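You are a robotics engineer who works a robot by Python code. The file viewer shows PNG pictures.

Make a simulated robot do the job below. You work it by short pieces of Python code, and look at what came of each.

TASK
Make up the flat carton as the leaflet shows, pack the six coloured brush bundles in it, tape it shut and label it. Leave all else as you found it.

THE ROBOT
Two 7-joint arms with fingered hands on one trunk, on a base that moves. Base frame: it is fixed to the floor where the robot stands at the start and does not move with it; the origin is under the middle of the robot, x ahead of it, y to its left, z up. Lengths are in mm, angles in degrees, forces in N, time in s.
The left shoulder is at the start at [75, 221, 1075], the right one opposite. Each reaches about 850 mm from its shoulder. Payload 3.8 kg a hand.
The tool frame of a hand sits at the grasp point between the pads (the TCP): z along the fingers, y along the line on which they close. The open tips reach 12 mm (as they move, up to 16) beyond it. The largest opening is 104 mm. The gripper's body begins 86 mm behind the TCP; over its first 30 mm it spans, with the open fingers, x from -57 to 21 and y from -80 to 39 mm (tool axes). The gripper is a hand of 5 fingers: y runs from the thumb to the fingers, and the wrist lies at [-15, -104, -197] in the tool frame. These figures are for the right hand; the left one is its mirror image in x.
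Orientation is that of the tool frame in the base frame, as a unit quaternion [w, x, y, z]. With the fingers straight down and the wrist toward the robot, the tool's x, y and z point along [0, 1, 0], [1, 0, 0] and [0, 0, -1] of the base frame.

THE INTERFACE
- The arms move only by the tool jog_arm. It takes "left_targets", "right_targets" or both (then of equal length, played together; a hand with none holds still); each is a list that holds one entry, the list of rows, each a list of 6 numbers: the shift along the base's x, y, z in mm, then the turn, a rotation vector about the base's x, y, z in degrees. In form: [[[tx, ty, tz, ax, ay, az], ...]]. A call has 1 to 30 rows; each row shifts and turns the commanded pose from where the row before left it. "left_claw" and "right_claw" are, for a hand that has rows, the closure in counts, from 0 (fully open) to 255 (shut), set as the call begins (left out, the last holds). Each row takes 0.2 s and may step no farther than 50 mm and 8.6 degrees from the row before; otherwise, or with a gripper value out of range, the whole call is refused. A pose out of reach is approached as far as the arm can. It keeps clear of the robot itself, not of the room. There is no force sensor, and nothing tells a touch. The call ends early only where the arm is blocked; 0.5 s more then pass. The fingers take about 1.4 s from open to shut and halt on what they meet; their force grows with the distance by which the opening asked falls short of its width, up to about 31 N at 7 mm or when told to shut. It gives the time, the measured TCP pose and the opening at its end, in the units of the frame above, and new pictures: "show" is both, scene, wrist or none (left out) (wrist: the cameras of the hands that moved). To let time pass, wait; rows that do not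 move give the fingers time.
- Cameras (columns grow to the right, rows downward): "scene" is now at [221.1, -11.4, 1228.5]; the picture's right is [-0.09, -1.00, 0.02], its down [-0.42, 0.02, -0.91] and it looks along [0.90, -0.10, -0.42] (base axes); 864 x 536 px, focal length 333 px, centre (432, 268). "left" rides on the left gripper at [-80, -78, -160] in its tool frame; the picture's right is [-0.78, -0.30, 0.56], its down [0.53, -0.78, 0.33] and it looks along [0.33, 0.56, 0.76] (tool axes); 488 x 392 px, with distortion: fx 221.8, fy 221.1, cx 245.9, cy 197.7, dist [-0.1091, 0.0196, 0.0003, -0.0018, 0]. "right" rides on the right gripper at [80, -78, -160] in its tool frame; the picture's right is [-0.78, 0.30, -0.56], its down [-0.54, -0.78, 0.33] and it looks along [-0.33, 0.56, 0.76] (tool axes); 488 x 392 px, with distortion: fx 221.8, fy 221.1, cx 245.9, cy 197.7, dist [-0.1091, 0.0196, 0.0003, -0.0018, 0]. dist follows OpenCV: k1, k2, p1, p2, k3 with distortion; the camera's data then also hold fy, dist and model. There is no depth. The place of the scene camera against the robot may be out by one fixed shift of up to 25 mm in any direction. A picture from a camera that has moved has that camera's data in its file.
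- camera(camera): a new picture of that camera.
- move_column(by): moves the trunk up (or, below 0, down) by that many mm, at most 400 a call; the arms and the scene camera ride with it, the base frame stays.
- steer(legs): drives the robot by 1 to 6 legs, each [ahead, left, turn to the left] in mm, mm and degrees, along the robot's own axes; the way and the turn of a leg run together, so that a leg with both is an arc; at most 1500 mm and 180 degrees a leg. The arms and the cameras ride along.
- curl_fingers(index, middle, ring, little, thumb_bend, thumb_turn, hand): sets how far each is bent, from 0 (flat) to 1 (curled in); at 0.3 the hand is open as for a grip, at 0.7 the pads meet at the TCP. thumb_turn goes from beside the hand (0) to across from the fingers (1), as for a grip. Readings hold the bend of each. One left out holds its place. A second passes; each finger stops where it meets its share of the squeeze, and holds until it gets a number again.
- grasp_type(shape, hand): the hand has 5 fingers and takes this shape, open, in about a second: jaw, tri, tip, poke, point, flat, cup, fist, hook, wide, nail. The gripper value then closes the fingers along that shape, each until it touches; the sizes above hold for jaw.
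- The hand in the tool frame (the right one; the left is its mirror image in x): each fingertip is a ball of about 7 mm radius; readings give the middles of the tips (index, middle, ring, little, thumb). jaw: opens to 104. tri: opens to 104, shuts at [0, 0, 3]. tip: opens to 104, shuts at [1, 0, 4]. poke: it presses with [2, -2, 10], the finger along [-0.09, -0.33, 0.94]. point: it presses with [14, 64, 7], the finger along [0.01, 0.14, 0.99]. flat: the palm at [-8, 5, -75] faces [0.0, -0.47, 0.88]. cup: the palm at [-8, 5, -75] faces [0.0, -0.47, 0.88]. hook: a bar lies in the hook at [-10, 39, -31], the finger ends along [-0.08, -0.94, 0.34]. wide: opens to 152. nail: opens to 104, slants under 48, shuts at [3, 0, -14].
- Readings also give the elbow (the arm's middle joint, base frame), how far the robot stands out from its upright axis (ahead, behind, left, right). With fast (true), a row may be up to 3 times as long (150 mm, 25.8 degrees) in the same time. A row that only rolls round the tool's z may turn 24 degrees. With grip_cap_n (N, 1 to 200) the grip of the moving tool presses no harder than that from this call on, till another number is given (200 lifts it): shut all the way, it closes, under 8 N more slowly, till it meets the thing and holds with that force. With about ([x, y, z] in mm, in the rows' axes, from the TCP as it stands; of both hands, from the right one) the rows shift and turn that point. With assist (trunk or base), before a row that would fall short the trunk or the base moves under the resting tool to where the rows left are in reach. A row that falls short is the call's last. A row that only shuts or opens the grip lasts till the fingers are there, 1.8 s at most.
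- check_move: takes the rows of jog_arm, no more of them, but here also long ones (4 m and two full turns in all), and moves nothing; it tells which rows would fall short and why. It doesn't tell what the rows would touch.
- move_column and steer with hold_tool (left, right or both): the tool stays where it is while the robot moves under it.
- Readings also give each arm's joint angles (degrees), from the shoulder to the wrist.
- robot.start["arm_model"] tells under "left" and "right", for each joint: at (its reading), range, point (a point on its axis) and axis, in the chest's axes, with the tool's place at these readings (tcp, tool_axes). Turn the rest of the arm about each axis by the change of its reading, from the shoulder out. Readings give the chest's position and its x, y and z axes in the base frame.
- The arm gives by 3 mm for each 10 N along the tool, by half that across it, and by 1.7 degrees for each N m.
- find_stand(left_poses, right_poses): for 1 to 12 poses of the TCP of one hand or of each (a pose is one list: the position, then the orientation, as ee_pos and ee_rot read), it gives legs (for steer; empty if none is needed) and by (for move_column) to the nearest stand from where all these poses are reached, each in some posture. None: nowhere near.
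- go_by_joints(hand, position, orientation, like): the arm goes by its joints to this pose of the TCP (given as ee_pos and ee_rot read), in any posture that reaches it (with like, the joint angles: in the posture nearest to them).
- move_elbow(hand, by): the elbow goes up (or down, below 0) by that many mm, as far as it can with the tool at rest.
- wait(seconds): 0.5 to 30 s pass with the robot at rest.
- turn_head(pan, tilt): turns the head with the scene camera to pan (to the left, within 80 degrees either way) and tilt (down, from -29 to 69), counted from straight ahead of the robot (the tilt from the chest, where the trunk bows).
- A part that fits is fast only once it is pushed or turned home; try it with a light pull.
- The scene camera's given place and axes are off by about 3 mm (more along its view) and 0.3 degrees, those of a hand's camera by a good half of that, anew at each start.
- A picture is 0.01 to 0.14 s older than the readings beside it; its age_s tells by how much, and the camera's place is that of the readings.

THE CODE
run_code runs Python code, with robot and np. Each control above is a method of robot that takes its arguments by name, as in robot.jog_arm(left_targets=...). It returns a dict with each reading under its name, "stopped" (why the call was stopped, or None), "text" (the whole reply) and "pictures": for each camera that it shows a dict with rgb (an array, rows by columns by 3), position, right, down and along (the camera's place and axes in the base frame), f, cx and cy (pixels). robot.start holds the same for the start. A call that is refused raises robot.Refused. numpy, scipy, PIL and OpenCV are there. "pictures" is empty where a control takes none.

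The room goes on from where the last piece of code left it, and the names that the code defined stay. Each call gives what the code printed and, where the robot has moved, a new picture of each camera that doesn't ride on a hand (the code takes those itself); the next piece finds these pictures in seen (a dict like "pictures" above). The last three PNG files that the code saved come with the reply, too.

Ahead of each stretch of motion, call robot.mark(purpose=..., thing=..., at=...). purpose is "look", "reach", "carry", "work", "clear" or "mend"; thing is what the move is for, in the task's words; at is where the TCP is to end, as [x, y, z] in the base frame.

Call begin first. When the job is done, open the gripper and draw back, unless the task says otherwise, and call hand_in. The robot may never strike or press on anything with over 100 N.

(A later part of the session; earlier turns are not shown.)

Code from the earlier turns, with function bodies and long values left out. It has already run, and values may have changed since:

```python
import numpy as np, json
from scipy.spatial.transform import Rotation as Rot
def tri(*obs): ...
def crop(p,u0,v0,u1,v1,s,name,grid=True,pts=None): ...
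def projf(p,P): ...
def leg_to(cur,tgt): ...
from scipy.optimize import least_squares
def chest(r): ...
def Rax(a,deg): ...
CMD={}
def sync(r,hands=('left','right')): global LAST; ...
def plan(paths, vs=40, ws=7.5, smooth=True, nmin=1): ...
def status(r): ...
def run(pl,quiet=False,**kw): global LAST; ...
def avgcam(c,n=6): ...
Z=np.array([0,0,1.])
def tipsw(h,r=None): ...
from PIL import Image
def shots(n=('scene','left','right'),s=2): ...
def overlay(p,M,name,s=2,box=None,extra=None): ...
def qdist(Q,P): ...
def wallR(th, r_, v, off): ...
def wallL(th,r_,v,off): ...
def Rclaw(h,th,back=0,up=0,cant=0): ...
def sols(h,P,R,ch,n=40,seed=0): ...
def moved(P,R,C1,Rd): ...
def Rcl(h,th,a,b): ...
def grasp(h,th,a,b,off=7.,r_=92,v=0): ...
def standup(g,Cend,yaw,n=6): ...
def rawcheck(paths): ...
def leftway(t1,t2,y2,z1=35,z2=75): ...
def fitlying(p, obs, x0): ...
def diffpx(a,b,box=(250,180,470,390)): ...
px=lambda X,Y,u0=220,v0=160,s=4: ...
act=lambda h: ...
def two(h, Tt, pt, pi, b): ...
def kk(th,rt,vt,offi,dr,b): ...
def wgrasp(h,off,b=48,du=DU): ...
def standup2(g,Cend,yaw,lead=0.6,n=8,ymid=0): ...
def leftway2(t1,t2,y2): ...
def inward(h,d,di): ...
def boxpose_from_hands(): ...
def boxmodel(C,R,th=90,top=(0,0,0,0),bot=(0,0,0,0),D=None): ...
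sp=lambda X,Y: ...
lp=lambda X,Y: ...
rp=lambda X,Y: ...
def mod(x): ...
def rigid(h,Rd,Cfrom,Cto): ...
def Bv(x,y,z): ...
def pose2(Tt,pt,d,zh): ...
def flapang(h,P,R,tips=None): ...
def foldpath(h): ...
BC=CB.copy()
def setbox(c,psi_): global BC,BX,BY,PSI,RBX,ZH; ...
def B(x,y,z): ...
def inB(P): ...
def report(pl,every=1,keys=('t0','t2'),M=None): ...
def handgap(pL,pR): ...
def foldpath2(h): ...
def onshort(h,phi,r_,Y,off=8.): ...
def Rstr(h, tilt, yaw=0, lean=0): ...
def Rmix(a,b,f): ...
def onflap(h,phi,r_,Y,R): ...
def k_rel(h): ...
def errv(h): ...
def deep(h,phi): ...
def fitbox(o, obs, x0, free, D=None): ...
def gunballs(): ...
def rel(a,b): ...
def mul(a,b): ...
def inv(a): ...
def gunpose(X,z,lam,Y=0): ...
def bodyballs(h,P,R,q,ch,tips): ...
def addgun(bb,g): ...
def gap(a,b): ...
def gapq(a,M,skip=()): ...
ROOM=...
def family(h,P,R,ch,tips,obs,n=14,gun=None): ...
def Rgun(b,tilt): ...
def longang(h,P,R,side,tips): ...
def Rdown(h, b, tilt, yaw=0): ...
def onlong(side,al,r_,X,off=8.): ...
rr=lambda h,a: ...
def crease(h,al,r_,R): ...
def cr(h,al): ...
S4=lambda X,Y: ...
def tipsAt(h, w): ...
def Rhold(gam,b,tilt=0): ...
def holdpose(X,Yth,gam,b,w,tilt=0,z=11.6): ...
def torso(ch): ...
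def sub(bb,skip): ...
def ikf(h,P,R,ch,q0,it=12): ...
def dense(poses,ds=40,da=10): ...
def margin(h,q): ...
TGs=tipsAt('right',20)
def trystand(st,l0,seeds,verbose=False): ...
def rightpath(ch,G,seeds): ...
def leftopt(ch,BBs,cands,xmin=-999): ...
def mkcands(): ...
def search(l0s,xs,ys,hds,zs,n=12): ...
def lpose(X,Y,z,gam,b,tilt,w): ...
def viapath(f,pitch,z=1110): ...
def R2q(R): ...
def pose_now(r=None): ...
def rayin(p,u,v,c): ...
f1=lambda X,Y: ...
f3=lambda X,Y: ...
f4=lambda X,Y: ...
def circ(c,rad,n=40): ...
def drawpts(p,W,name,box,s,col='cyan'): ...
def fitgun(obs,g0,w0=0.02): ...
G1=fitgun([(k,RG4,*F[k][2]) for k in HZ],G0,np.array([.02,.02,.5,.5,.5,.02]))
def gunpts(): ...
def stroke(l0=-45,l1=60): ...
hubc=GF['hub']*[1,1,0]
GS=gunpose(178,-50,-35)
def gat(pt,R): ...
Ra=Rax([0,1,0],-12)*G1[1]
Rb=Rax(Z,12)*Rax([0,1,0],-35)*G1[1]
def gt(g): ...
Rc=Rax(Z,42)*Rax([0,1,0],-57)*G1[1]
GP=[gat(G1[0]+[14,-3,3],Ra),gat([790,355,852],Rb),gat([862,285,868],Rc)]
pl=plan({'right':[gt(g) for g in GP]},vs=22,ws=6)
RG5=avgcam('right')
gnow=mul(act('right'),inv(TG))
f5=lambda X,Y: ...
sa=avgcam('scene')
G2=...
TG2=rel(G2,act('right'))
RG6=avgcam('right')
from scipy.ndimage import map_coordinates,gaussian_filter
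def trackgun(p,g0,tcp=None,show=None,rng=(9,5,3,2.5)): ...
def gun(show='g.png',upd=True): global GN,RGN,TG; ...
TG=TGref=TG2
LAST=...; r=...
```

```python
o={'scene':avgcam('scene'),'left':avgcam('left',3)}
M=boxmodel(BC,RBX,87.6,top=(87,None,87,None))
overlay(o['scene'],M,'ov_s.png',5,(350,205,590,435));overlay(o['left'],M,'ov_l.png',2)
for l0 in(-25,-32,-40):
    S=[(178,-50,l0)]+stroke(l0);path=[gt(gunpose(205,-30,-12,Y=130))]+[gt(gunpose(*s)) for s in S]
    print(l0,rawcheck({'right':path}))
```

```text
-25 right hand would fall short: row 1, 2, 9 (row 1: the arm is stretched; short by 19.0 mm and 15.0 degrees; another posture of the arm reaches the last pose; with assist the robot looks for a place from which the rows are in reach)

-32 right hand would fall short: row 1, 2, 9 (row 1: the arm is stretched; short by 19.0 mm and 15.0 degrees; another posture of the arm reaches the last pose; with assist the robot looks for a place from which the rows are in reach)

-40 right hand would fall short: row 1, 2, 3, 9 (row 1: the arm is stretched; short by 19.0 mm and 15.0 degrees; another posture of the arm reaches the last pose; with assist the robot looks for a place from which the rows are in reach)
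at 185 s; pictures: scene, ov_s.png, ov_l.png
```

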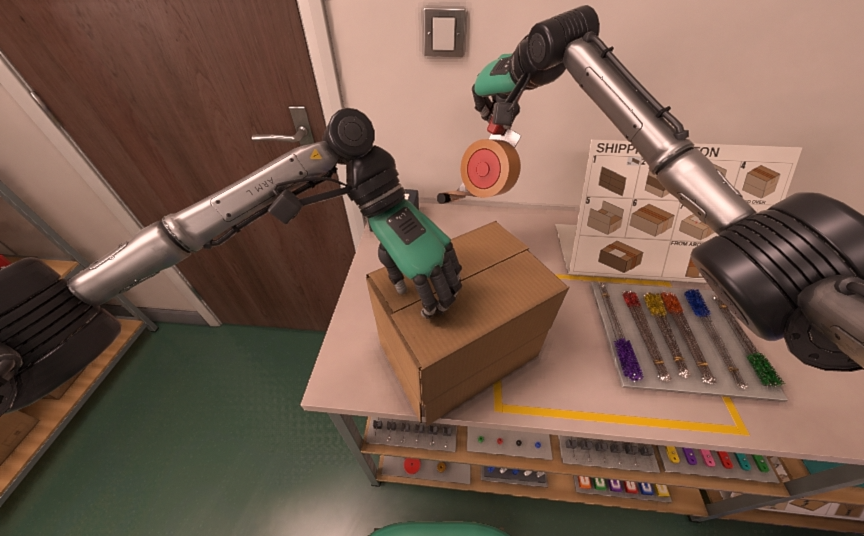

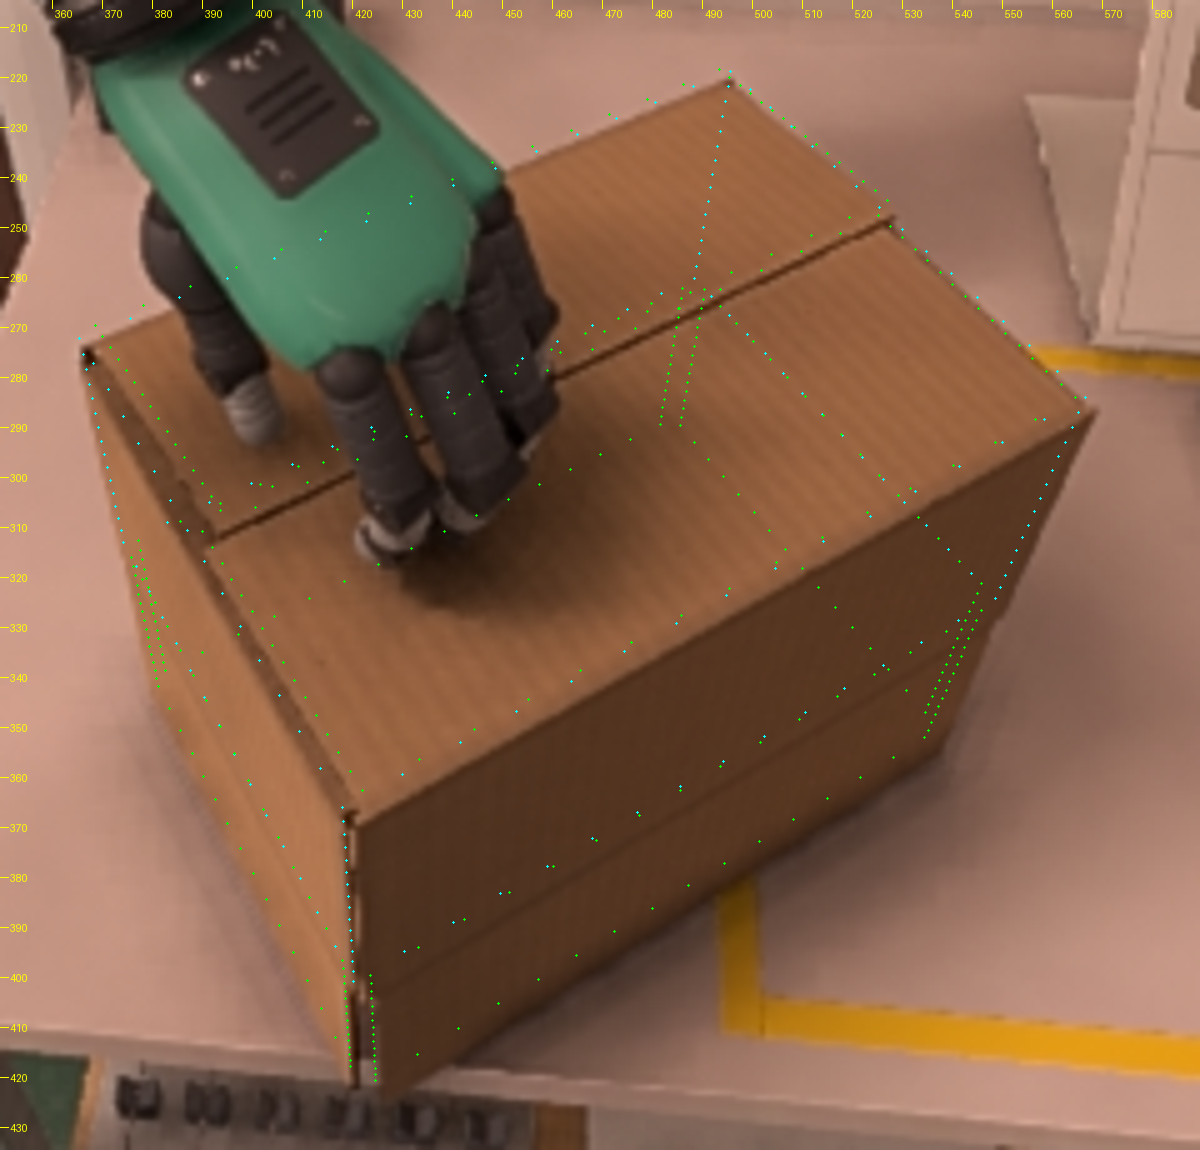

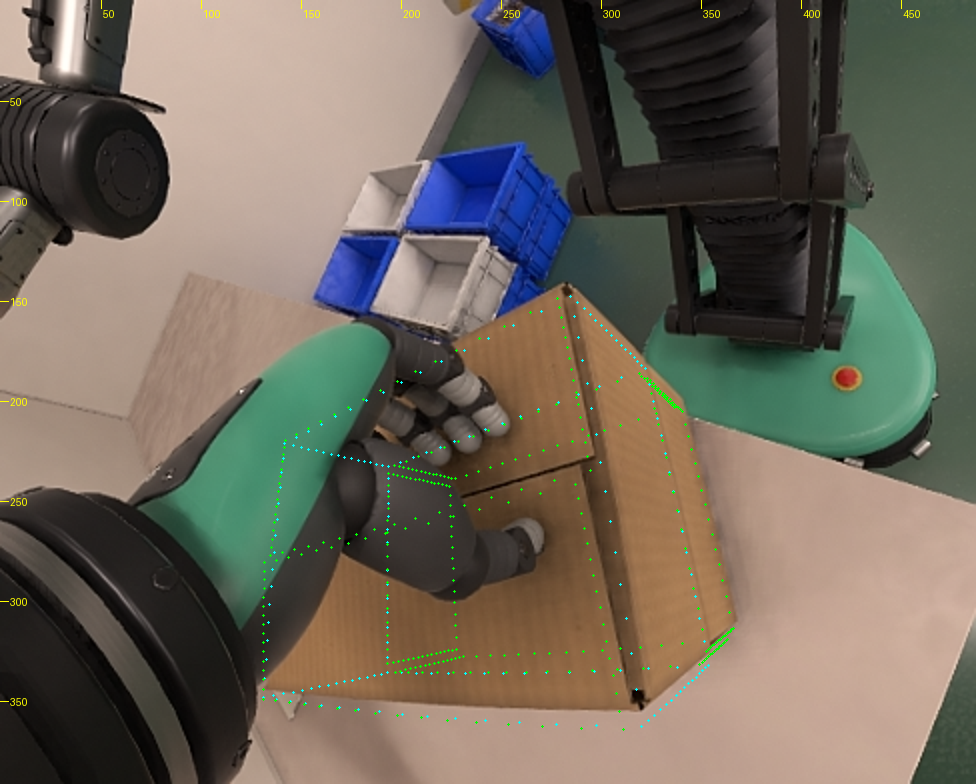

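```python
S5=lambda X,Y:('scene',)+px(X,Y,350,205,5)
obs=[('w2',2,*S5(87,353)),('w0',3,*S5(350,819)),('w0',2,*S5(1097,409)),('w1',2,*S5(731,81)),('t0',2,*S5(884,226)),('t2',3,*S5(892,217)),('t0',3,*S5(207,549)),('t2',2,*S5(216,536)),
 ('w0',3,*lp(568,289)),('w2',2,*lp(638,700)),('t0',3,*lp(592,456)),('t2',2,*lp(580,464))]
xb,M=fitbox(o,obs,[830,-12,964,35,88,87,95,87,95,0,0,0,0],[0,1,2,3,4,5,7])
overlay(o['scene'],M,'ov_s.png',5,(350,205,590,435));overlay(o['left'],M,'ov_l.png',2)
for a,b_ in[(S5(211,543),lp(586,460)),(S5(350,819),lp(568,289)),(S5(87,353),lp(638,700))]: print(tri((o['scene'],*a[1:]),(o['left'],*b_[1:])))
setbox(xb[:3],xb[3]);Mc=boxmodel(BC,RBX,xb[4],top=(88,None,88,None));print(ZH,inB(tipsw('left')))
def simpath(poses,ch=None,q=None,ds=60,da=15,g=True,obs=None):
    ch=ch or chest(LAST);q=np.array(LAST['right_joint angles'] if q is None else q);bL=bodyballs('left',*act('left'),LAST['left_joint angles'],chest(LAST),None)
    for gg in dense(poses,ds,da):
        P,R=gt(gg);q,e=ikf('right',P,R,ch,q,40);bb=addgun(bodyballs('right',P,R,q,ch,TGs),gg)
        print(inB(gg[0])[0].round(),q.round(),round(e,1),gapq(bb,Mc),gapq(bb,ROOM)[0],gap(bb,bL)[0],gap(sub(bb,['upper']),torso(ch)))
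simpath([GN,gunpose(178,-50,-25)]+[gunpose(*s) for s in stroke(-25)])
```

```text
fit [833.3 -14.9 964.5  35.4  87.7  88.2  95.   89.   95.    0.    0.    0.    0. ] res 2.8
(array([ 728.4,  -89. , 1027.5]), [0.3, 0.3])
(array([ 774.5, -165.8, 1020.6]), [0.2, 0.2])
(array([ 677.2,  -16.1, 1022.4]), [0.2, 0.2])
1019.7073969058785 [[-89.8 -27.7  14.6]
 [-73.7 -23.5  14.5]
 [-56.8 -21.3  20.1]
 [-42.9 -19.8  32.4]
 [-98.8  26.9  15.9]]
[131. 253. -40.] [ 70.  14. -43.  60.  37. -59. -29.] 0.0 (58, 'roll', 'w1') 99 125 (234, 'fore', 'torso')
[139. 211. -42.] [ 62.  25. -38.  72.  52. -55. -46.] 0.0 (49, 'roll', 'w1') 126 166 (244, 'fore', 'torso')
[147. 168. -44.] [ 56.  32. -33.  75.  72. -54. -67.] 0.0 (41, 'blade', 'w1') 127 213 (252, 'fore', 'torso')
[155. 126. -45.] [ 52.  36. -27.  73.  91. -59. -90.] 0.0 (12, 'roller', 'w1') 107 225 (256, 'fore', 'torso')
[162.  84. -47.] [  51.   37.  -22.   65.  105.  -70. -110.] 0.0 (8, 'roller', 'w1') 96 214 (259, 'fore', 'torso')
[170.  42. -48.] [  55.   36.  -21.   52.  112.  -85. -125.] 0.0 (21, 'roller', 'w1') 94 211 (263, 'fore', 'torso')
[178.   0. -50.] [  65.   34.  -23.   32.  113. -103. -141.] 0.1 (32, 'roller', 'w1') 96 217 (271, 'fore', 'torso')
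[146.  -0. -50.] [  54.   37.  -19.   51.  116.  -97. -134.] 0.0 (0, 'roller', 'w1') 108 187 (262, 'fore', 'torso')
[146.  -0.   3.] [  55.   41.  -20.   67.  115.  -93. -124.] 0.0 (0, 'roller', 'w1') 159 172 (271, 'fore', 'torso')
[110.   0.  17.] [  51.   43.  -20.   83.  112.  -86. -115.] 0.3 (-3, 'roller', 't0') 201 135 (271, 'fore', 'torso')
[55.  0. 17.] [  49.   44.  -23.  101.  107.  -79. -106.] 0.0 (-3, 'roller', 't0') 257 80 (270, 'fore', 'torso')
[ 0.  0. 17.] [ 51.  43. -29. 113.  97. -74. -94.] 0.3 (-3, 'roller', 't0') 290 27 (268, 'fore', 'torso')
[-55.  -0.  17.] [ 58.  38. -38. 122.  86. -74. -81.] 0.0 (-3, 'roller', 't0') 289 -12 (199, 'wrist', 'head')
[-110.   -0.   17.] [ 66.  29. -49. 126.  74. -77. -67.] 0.3 (-3, 'roller', 't0') 295 -20 (126, 'wrist', 'head')
[-122.    0.   12.] [ 75.  17. -60. 124.  64. -85. -59.] 0.0 (-7, 'roller', 't0') 323 -17 (72, 'wrist', 'head')
[-134.    0.    8.] [ 82.   4. -71. 119.  57. -92. -54.] 0.0 (-9, 'roller', 't0') 364 -18 (55, 'wrist', 'head')
[-146.    0.    3.] [ 87. -10. -81. 110.  53. -98. -52.] 0.3 (0, 'roller', 'w3') 380 -7 (73, 'cam', 'torso')
[-146.    0.  -50.] [ 85. -19. -94. 101.  48. -97. -49.] 0.0 (0, 'roller', 'w3') 367 -29 (64, 'cam', 'torso')
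[-147.    0.  -52.] [ 84.  -7. -88. 111.  49. -92. -49.] 0.1 (1, 'roller', 'w3') 367 -10 (68, 'wrist', 'torso')
[-149.   -0.  -53.] [ 81.   5. -81. 120.  51. -85. -50.] 0.1 (-2, 'blade', 'w3') 350 -2 (87, 'wrist', 'torso')
[-150.    0.  -55.] [ 76.  18. -74. 125.  55. -76. -53.] 0.2 (-3, 'blade', 'w3') 319 -14 (98, 'wrist', 'head')
at 185 s; pictures: ov_s.png, ov_l.png
```

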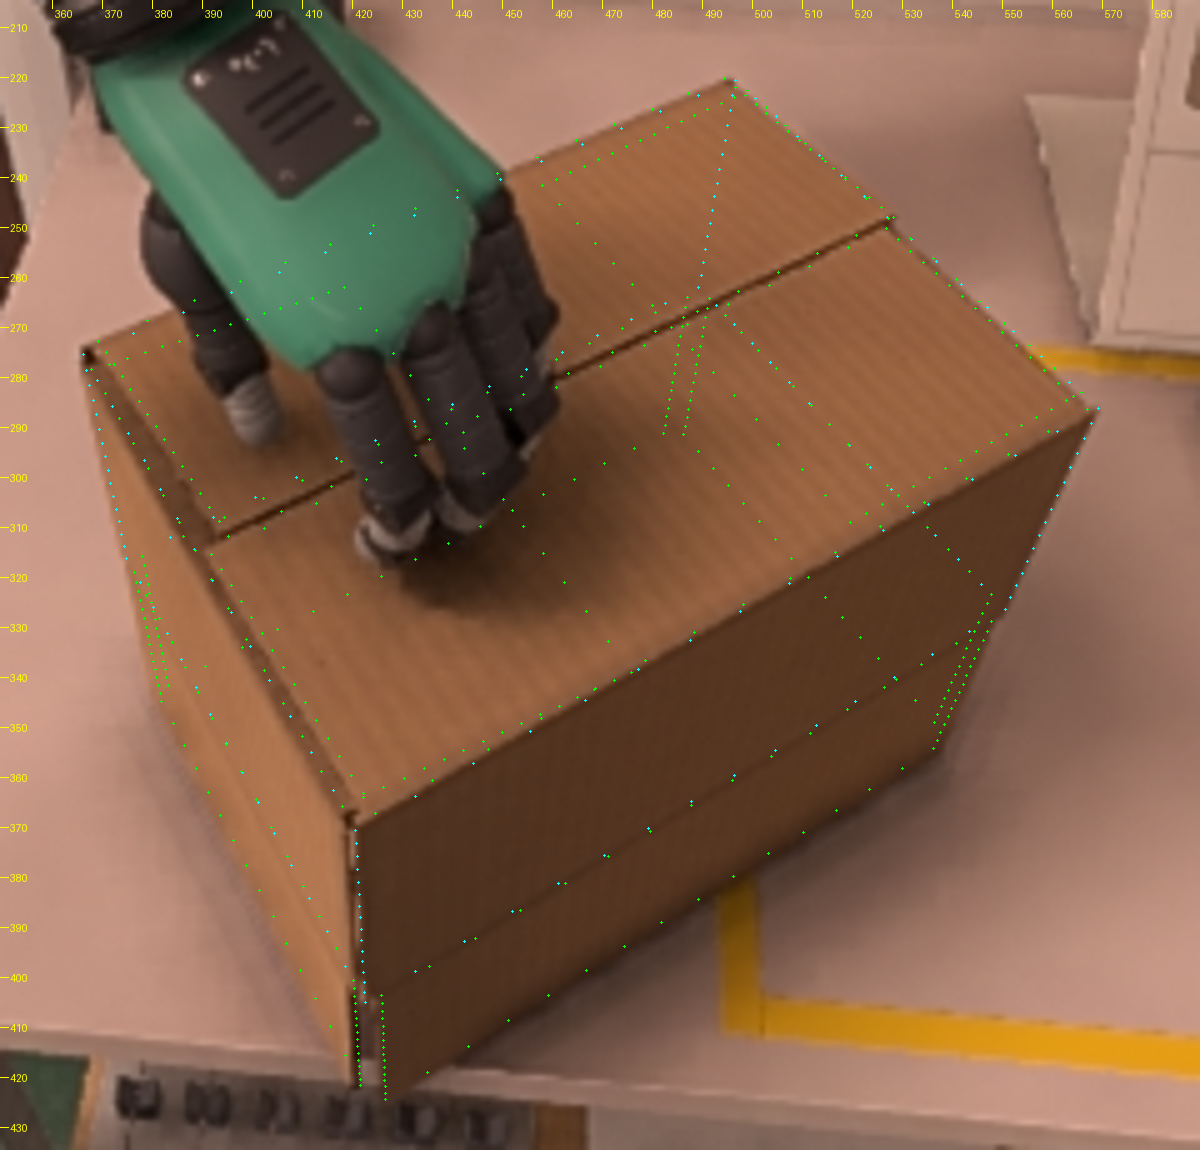

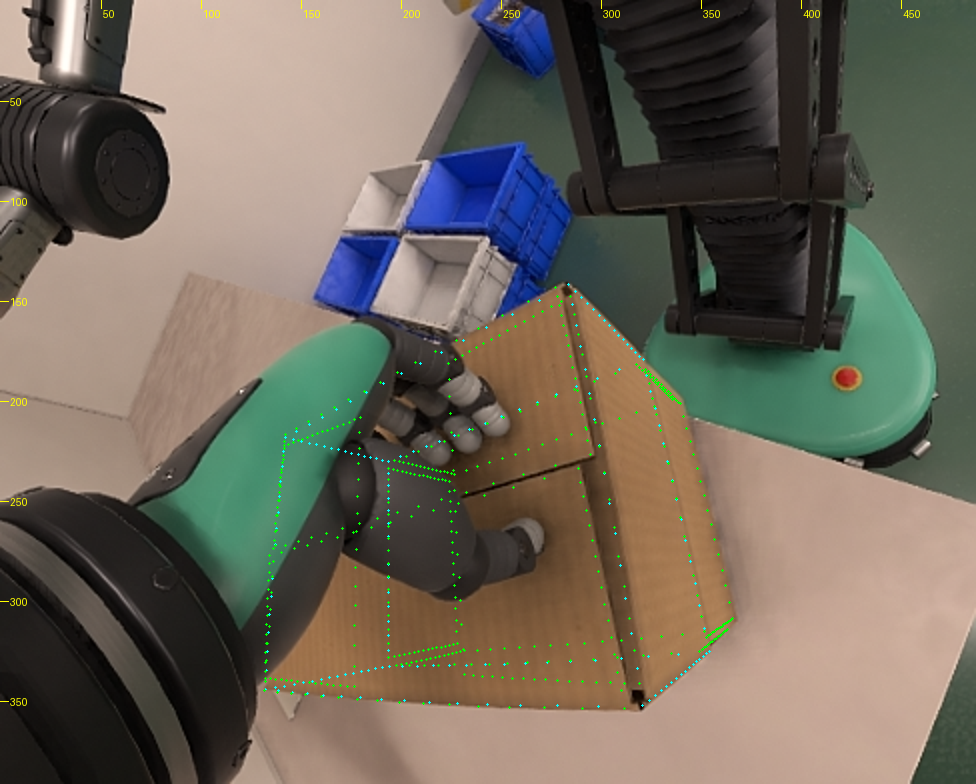

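```python
def gp(X,z,lam,Y=0,yaw=0):
    P,R=gunpose(X,z,lam,Y);return P,Rax(Z,yaw)*R
GS=gp(166,-48,-27,yaw=-1.2)
GP=[(B(182,135,-40),Rmix(GN[1],GS[1],.5)),(B(176,45,-45),Rmix(GN[1],GS[1],.88)),GS]
print(rawcheck({'right':[gt(g) for g in GP]+[gt(gp(141,-48,-30))]}))
simpath([GN]+GP)
```

```text
every row is in reach

[131. 253. -40.] [ 70.  14. -43.  60.  37. -59. -29.] 0.0 (58, 'roll', 'w1') 99 125 (234, 'fore', 'torso')
[148. 213. -40.] [ 62.  24. -38.  69.  53. -55. -47.] 0.0 (59, 'roll', 'w1') 130 175 (245, 'fore', 'torso')
[165. 174. -40.] [ 58.  31. -32.  70.  74. -54. -71.] 0.0 (54, 'blade', 'w1') 110 230 (253, 'fore', 'torso')
[182. 135. -40.] [ 56.  34. -26.  63.  93. -61. -95.] 0.0 (36, 'roller', 'w1') 82 250 (258, 'fore', 'torso')
[179.  90. -42.] [  56.   34.  -22.   55.  105.  -74. -115.] 0.0 (25, 'roller', 'w1') 80 229 (260, 'fore', 'torso')
[176.  45. -45.] [  61.   33.  -21.   40.  111.  -91. -132.] 0.0 (27, 'roller', 'w1') 85 216 (265, 'fore', 'torso')
[166.   0. -48.] [  60.   35.  -19.   38.  114. -101. -138.] 0.0 (20, 'roller', 'w1') 97 205 (266, 'fore', 'torso')
at 185 s; pictures: scene
```

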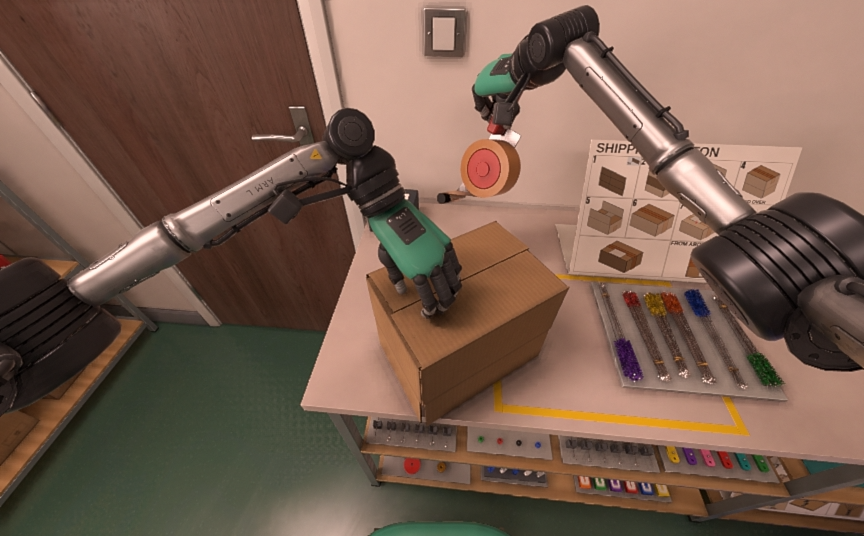

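```python
sync(LAST,['left']);Pl,Rl=CMD['left']
robot.mark(purpose='carry',thing='tape gun',at=[float(v) for v in gt(GS)[0]])
r=run(plan({'right':[gt(g) for g in GP],'left':[(Pl-[0,0,1],Rl),(Pl-[0,0,2],Rl),(Pl-[0,0,3],Rl)]},vs=28,ws=6))
print(inB(tipsw('left')),r['right_fingertips']);gun()
o=shots(('scene','right'))
```

```text
t 188.6 stopped: None
  left [ 758.6  -67.9 1039.1] err [ 0.4 -0.7  3.7] [-0.  0.  0.] w 42.4 bend [0.54, 0.53, 0.53, 0.53, 0.55, 1.0] q [ 62  32 -61  93 -80  92 101] elb [ 460. -237. 1180.]
  right [1065.9  147.1 1127. ] err [-0.9 -1.2  0.6] [ 0.   0.1 -0.1] w 12.0 bend [0.65, 0.66, 0.67, 0.7, 0.63, 1.0] q [  58   33  -13   39  109 -102 -136] elb [1182. -196. 1187.]
[[-89.9 -28.5  15.3]
 [-73.8 -24.3  15.2]
 [-56.9 -22.1  20.8]
 [-43.  -20.6  33.1]
 [-98.8  26.1  16.6]] [[6.1, 14.4, 3.5], [-10.3, 13.0, 2.8], [-27.6, 10.5, 0.4], [-41.7, 9.6, -12.8], [0.2, -17.2, 3.2]]
gun med 0.24 TG [190.9 -35.9  -0.7] drot [ 0.2 -0.7 -0.3] vs ref [-1.   4.6  0.6]
 roller in B [165.4  -2.7 -46.9] lean -26.8 axis dX -1.2 dZ 0.6 deg
at 189 s; pictures: scene, g.png, s.png, r.png
```

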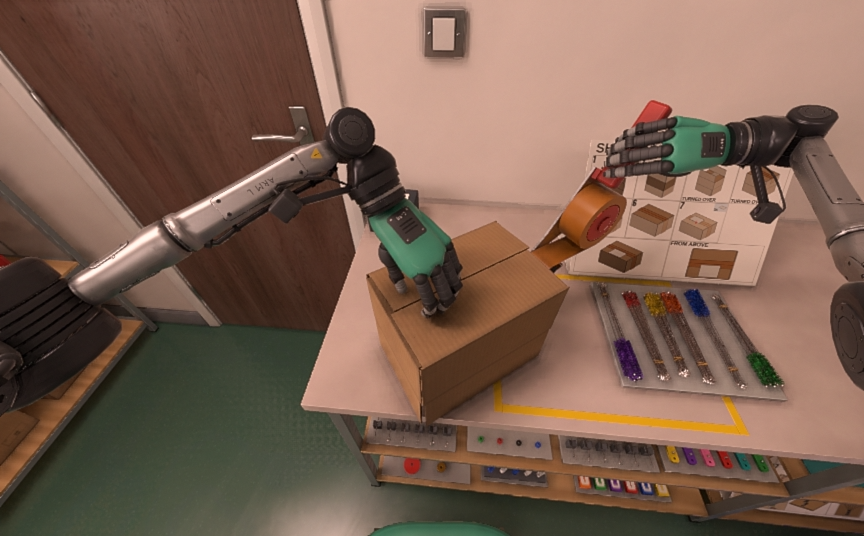

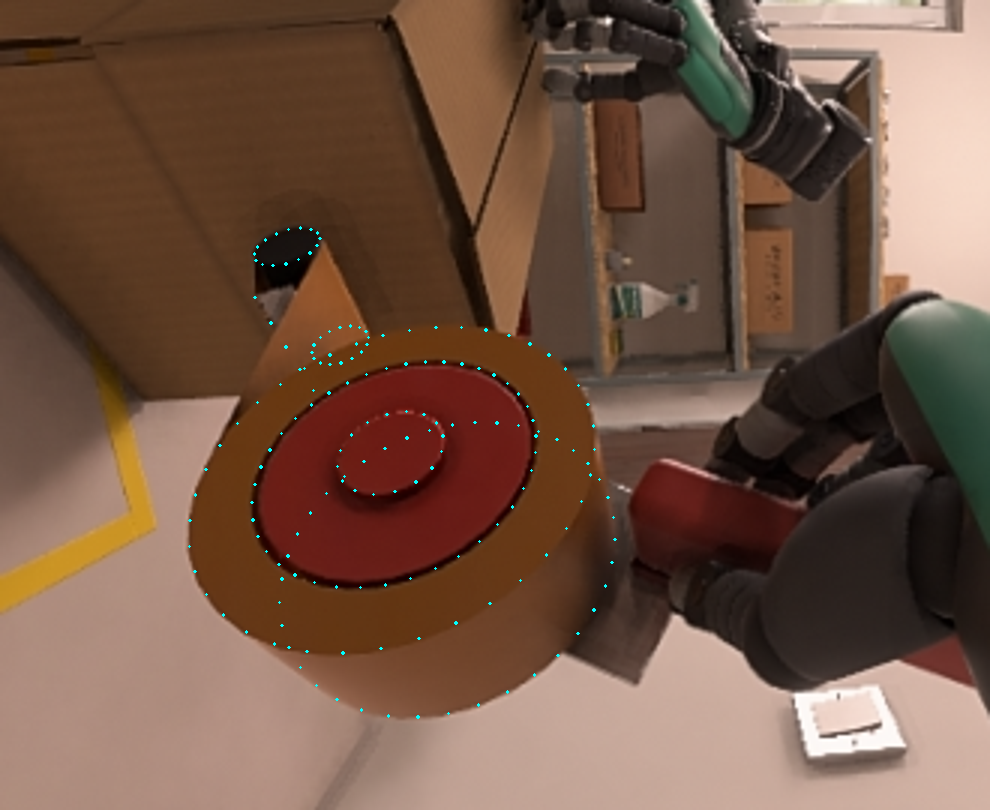

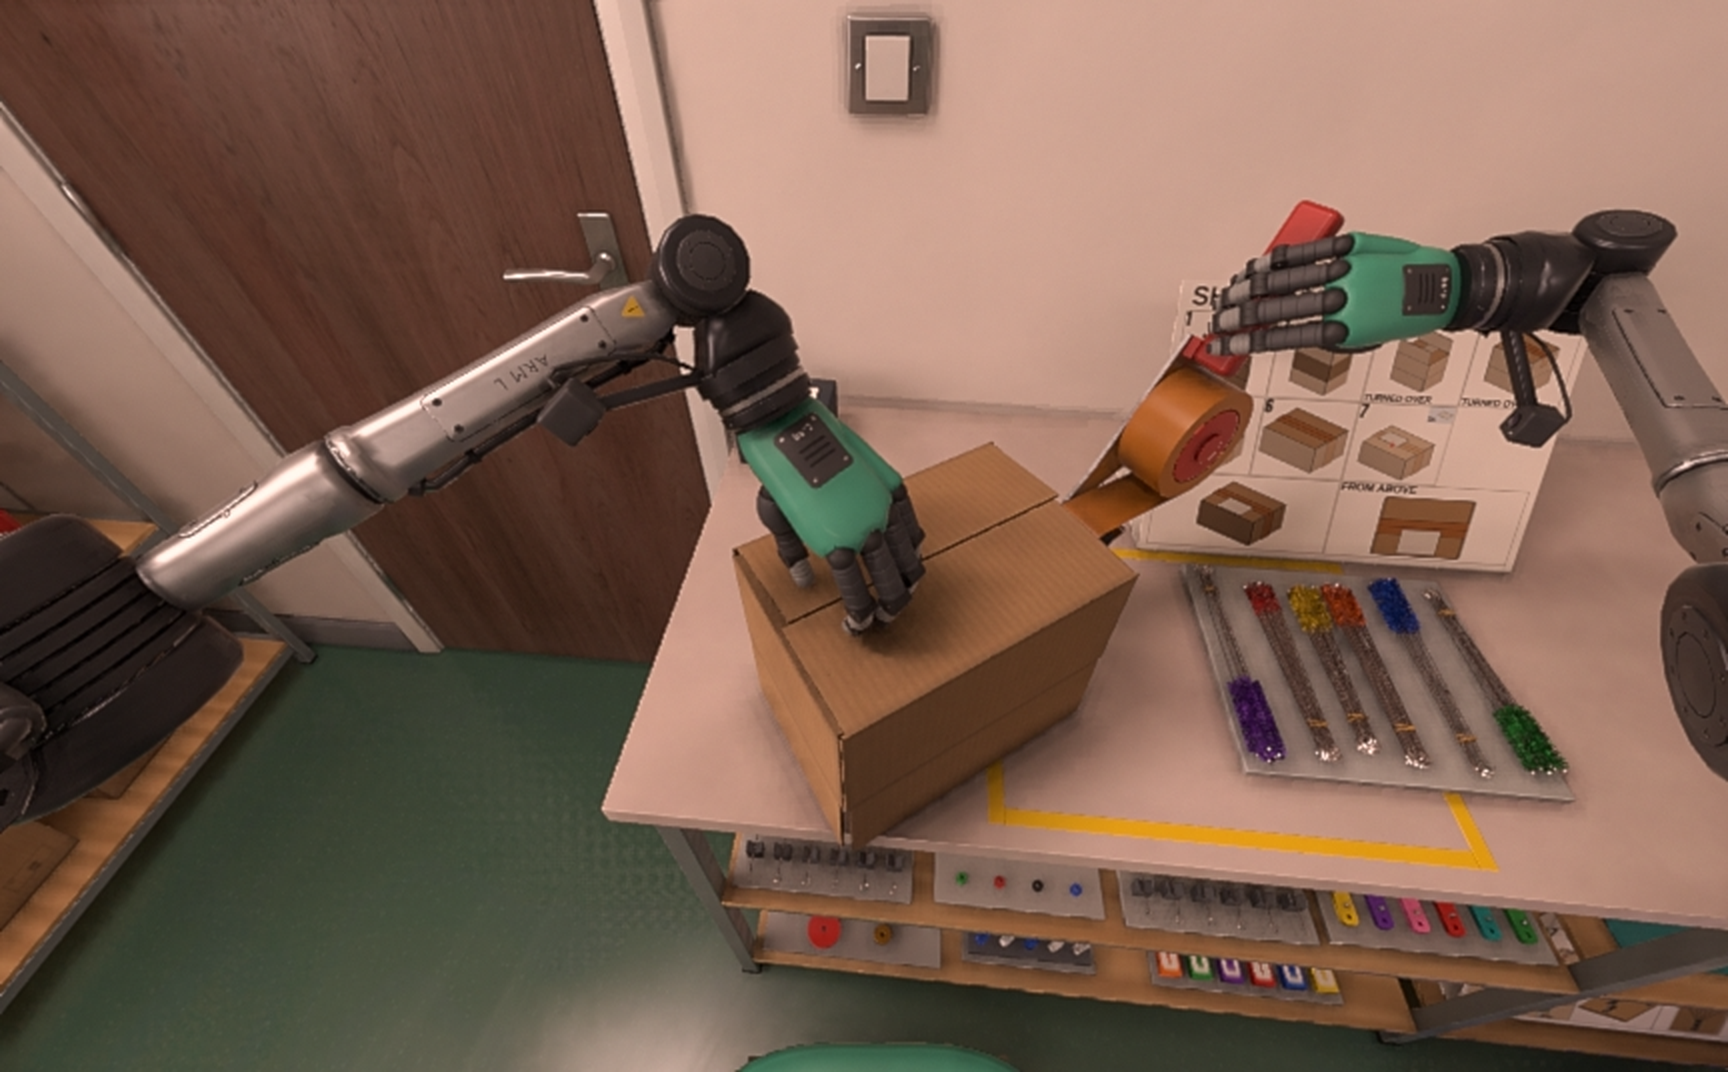

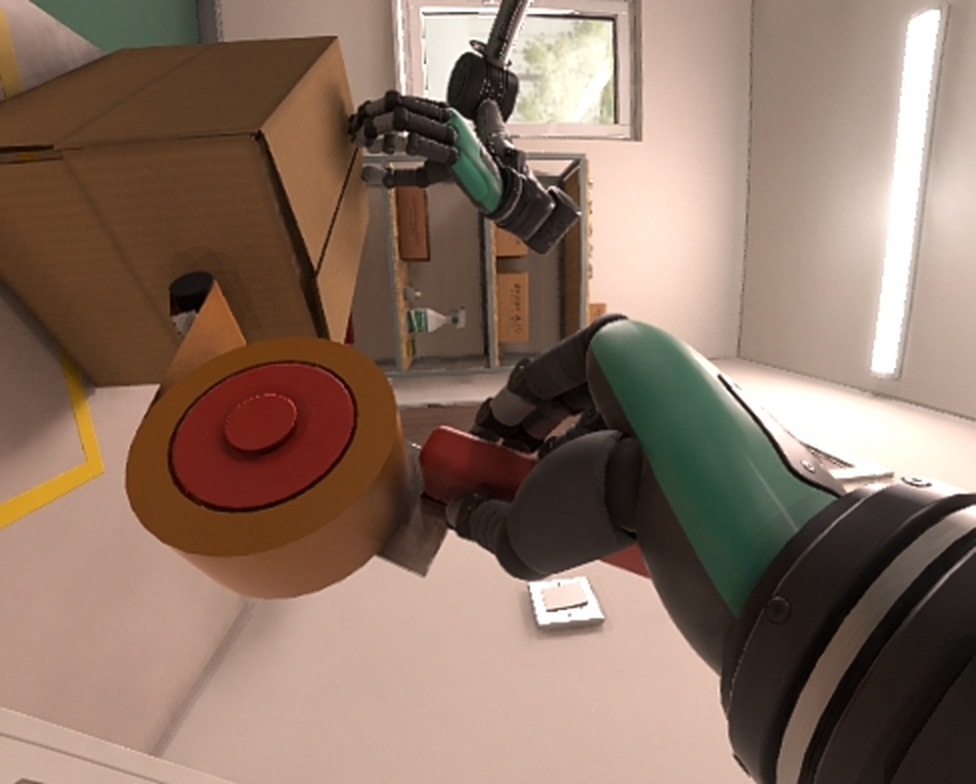

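```python
o={'scene':avgcam('scene'),'left':avgcam('left',3),'right':avgcam('right')}
M=boxmodel(BC,RBX,87.7,top=(87.5,None,87.5,None),bot=None)
overlay(o['right'],M,'ov_r.png',5,(0,0,220,200))
```

```text
at 189 s; pictures: ov_r.png
```

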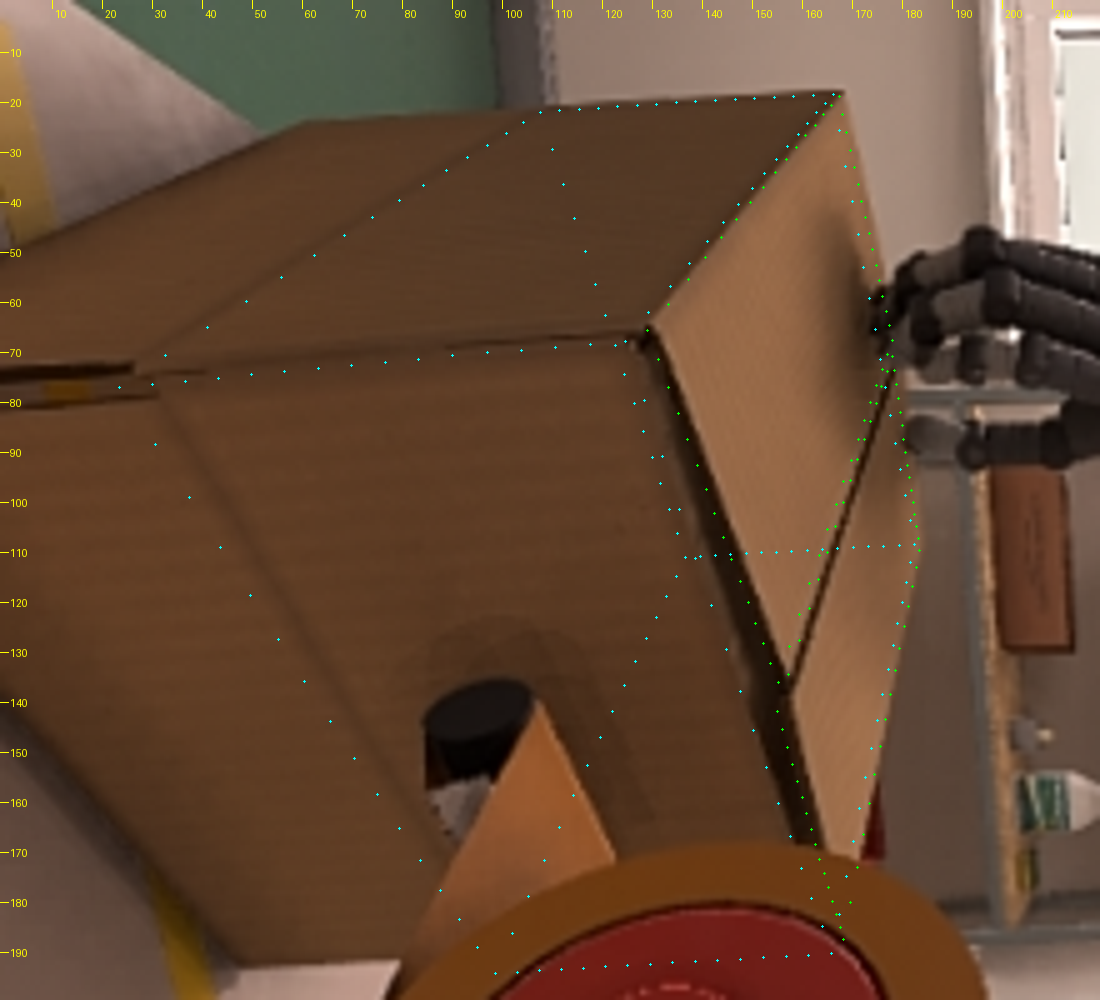

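```python
Pl,Rl=CMD['left']
robot.mark(purpose='work',thing='tape',at=[float(v) for v in gt(gp(140,-25,-28))[0]])
r=run(plan({'right':[gt(gp(150,-51,-29,1.5,-1.2)),gt(gp(140,-52,-30,1.5,-1.2))],'left':[(Pl-[0,0,3],Rl),(Pl-[0,0,3.5],Rl)]},vs=7,ws=6))
gun('g0.png',upd=False);print(inB(tipsw('left')))
r=run(plan({'right':[gt(gp(140,-26,-29,1.5,-1.2))]},vs=6,ws=6))
gun(upd=False);crop(RGN,40,80,200,200,7,'c1.png');print(inB(tipsw('left')),r['right_fingertips'])
```

```text
t 189.9 stopped: None
  left [ 758.3  -67.9 1036.3] err [ 0.1 -0.7  4.4] [ 0.2 -0.1 -0.1] w 42.3 bend [0.55, 0.53, 0.53, 0.53, 0.55, 1.0] q [ 62  32 -61  93 -80  92 101] elb [ 458. -239. 1181.]
  right [1050.4  139.2 1114.1] err [-0.4 -0.  -0.9] [ 0.1 -0.1 -0.1] w 12.0 bend [0.65, 0.66, 0.67, 0.7, 0.63, 1.0] q [  53   32  -11   44  112 -100 -134] elb [1181. -206. 1164.]
gun med 0.28 TG [191.1 -36.6  -1. ] drot [ 0.1 -0.2 -0.5] vs ref [-0.9  4.4  0.1]
 roller in B [140.7   1.1 -54.3] lean -29.4 axis dX -1.2 dZ 0.1 deg
[[-90.1 -27.2  12.5]
 [-74.1 -24.1  12.4]
 [-57.2 -22.   18.1]
 [-43.3 -20.6  30.4]
 [-98.2  26.7  14.1]]
t 191.3 stopped: None
  left [ 758.3  -67.9 1036.1] err [ 0.1 -0.7  4.2] [ 0.2 -0.1 -0.1] w 42.3 bend [0.55, 0.53, 0.53, 0.53, 0.55, 1.0] q [ 62  32 -61  93 -80  92 101] elb [ 458. -239. 1181.]
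  right [1047.5  137.8 1145. ] err [-1.1  0.1  1.8] [0.  0.1 0.1] w 11.9 bend [0.65, 0.66, 0.67, 0.7, 0.62, 1.0] q [  54   34  -12   49  114  -99 -130] elb [1189. -210. 1171.]
gun med 0.25 TG [192.3 -35.5   0.5] drot [ 0.3 -0.4 -0.3] vs ref [-0.6  4.1  0.3]
 roller in B [139.5   2.2 -26.2] lean -28.8 axis dX -1.2 dZ 0.4 deg
[[-90.1 -27.2  12.3]
 [-74.1 -24.1  12.2]
 [-57.2 -22.   17.9]
 [-43.3 -20.6  30.2]
 [-98.2  26.7  13.9]] [[6.1, 14.4, 3.5], [-11.4, 13.3, 3.7], [-27.0, 11.0, 0.6], [-41.7, 9.6, -12.8], [0.2, -17.2, 3.2]]
at 191 s; pictures: scene, g0.png, g.png, c1.png
```

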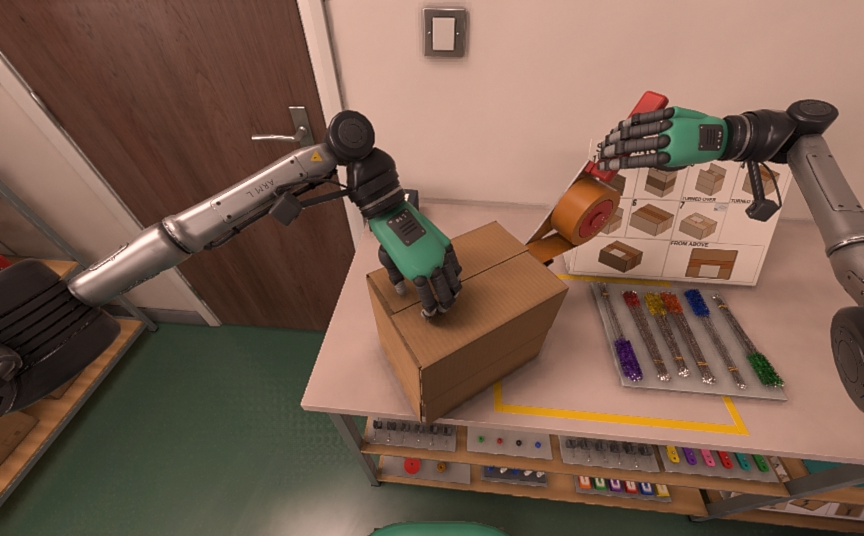

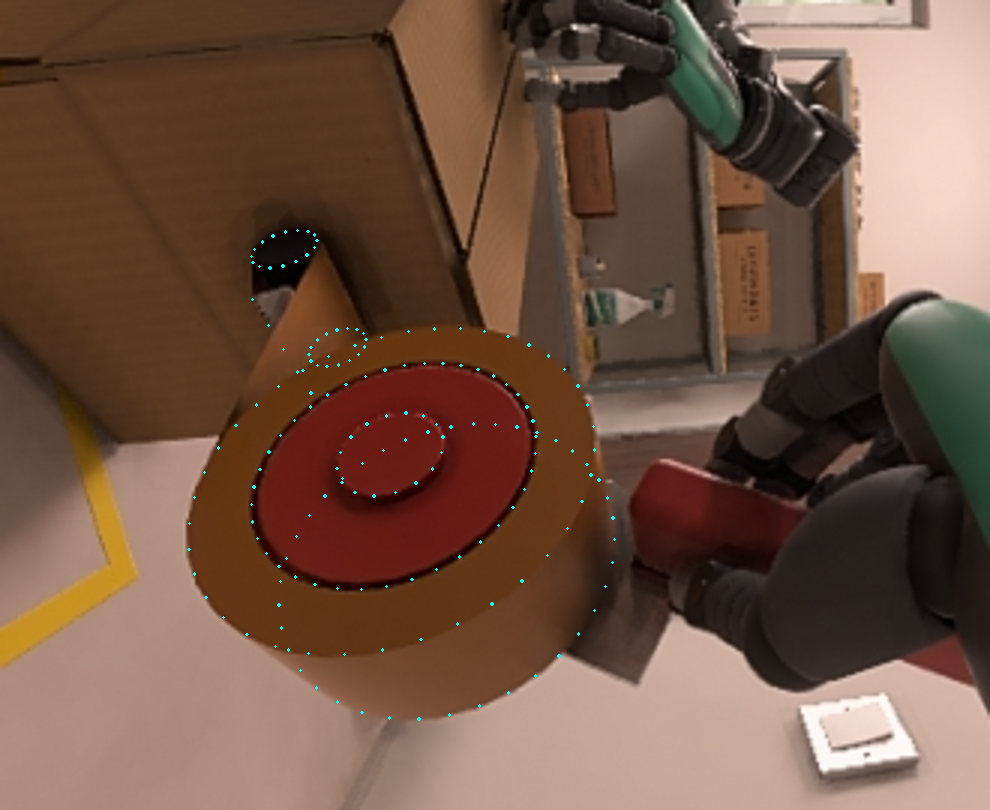

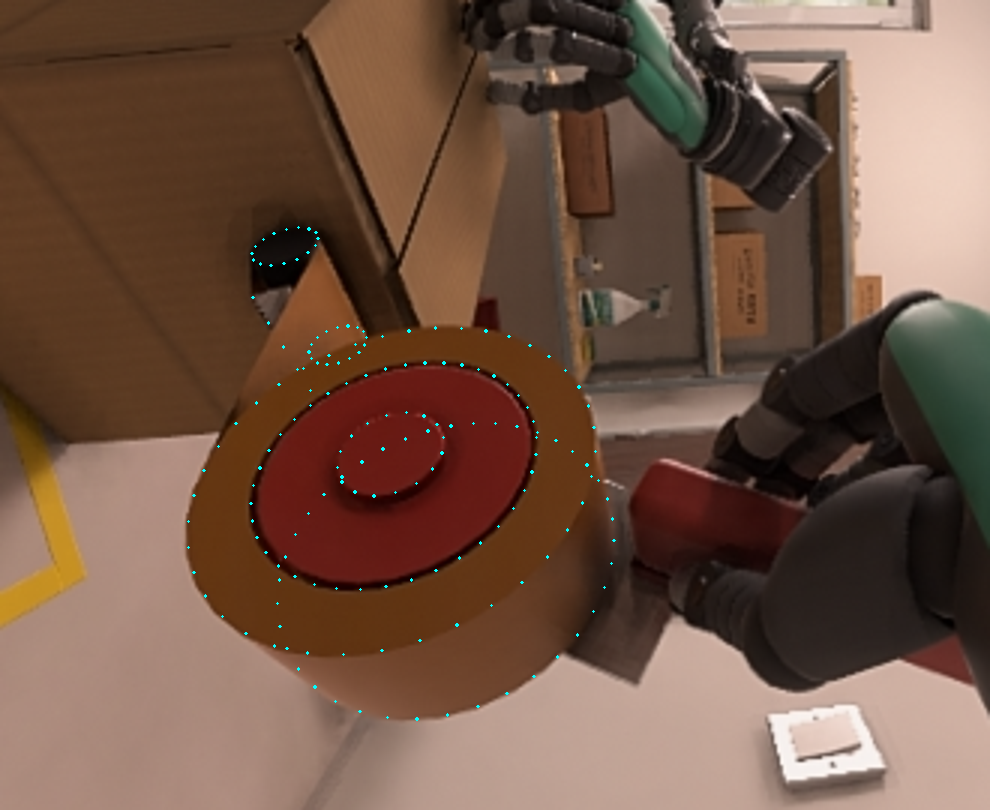

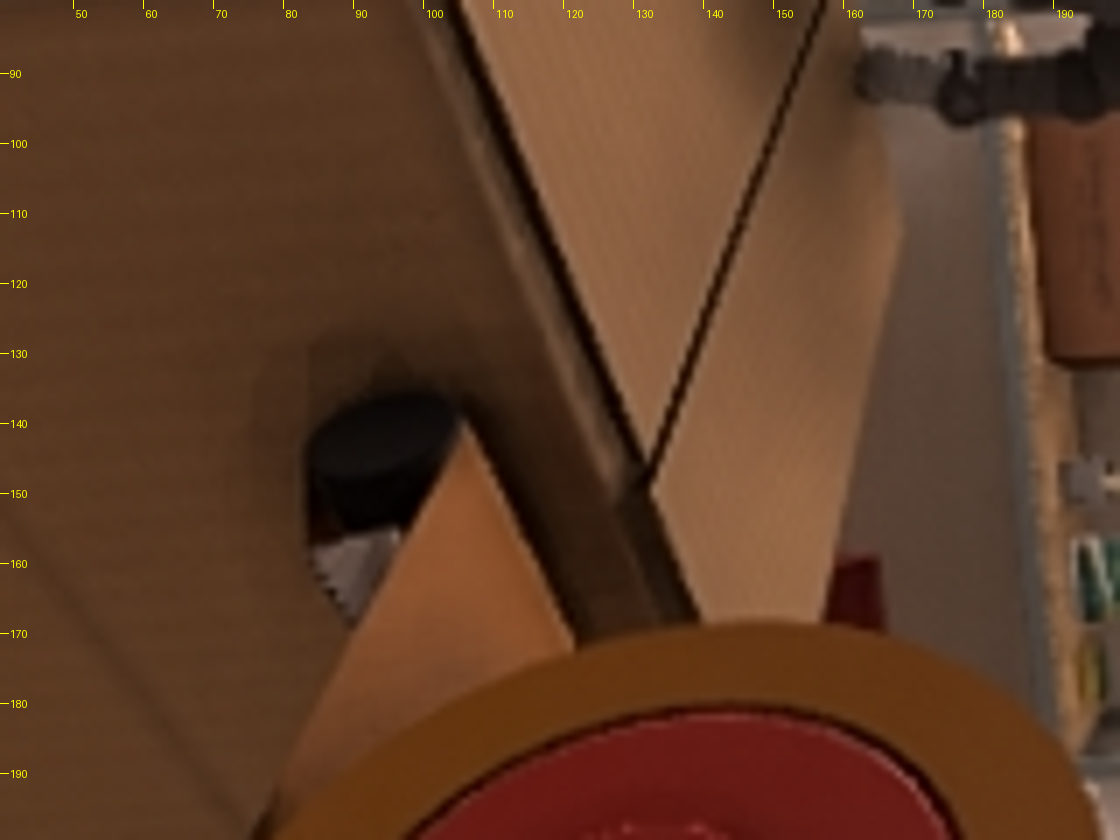

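```python
o2={'scene':avgcam('scene'),'left':avgcam('left',3),'right':avgcam('right')}
def pair(pa,pb,box,s,name):
    u0,v0,u1,v1=box;W_=int((u1-u0)*s);H_=int((v1-v0)*s);im=Image.new('RGB',(2*W_,H_))
    for k,p in enumerate((pa,pb)): im.paste(Image.fromarray(p['rgb']).crop(box).resize((W_,H_),Image.BICUBIC),(k*W_,0))
    im.save(name)
pair(o['scene'],o2['scene'],(480,205,600,310),7,'c2.png')
M=boxmodel(BC,RBX,87.7,top=(89.5,None,89.5,None),bot=None)
overlay(o2['right'],M,'ov_r.png',5,(0,0,220,220))
drawpts(o2['scene'],GN[1].apply(gunpts())+GN[0],'c1.png',(490,170,640,300),8)
```

```text
at 191 s; pictures: c2.png, ov_r.png, c1.png
```

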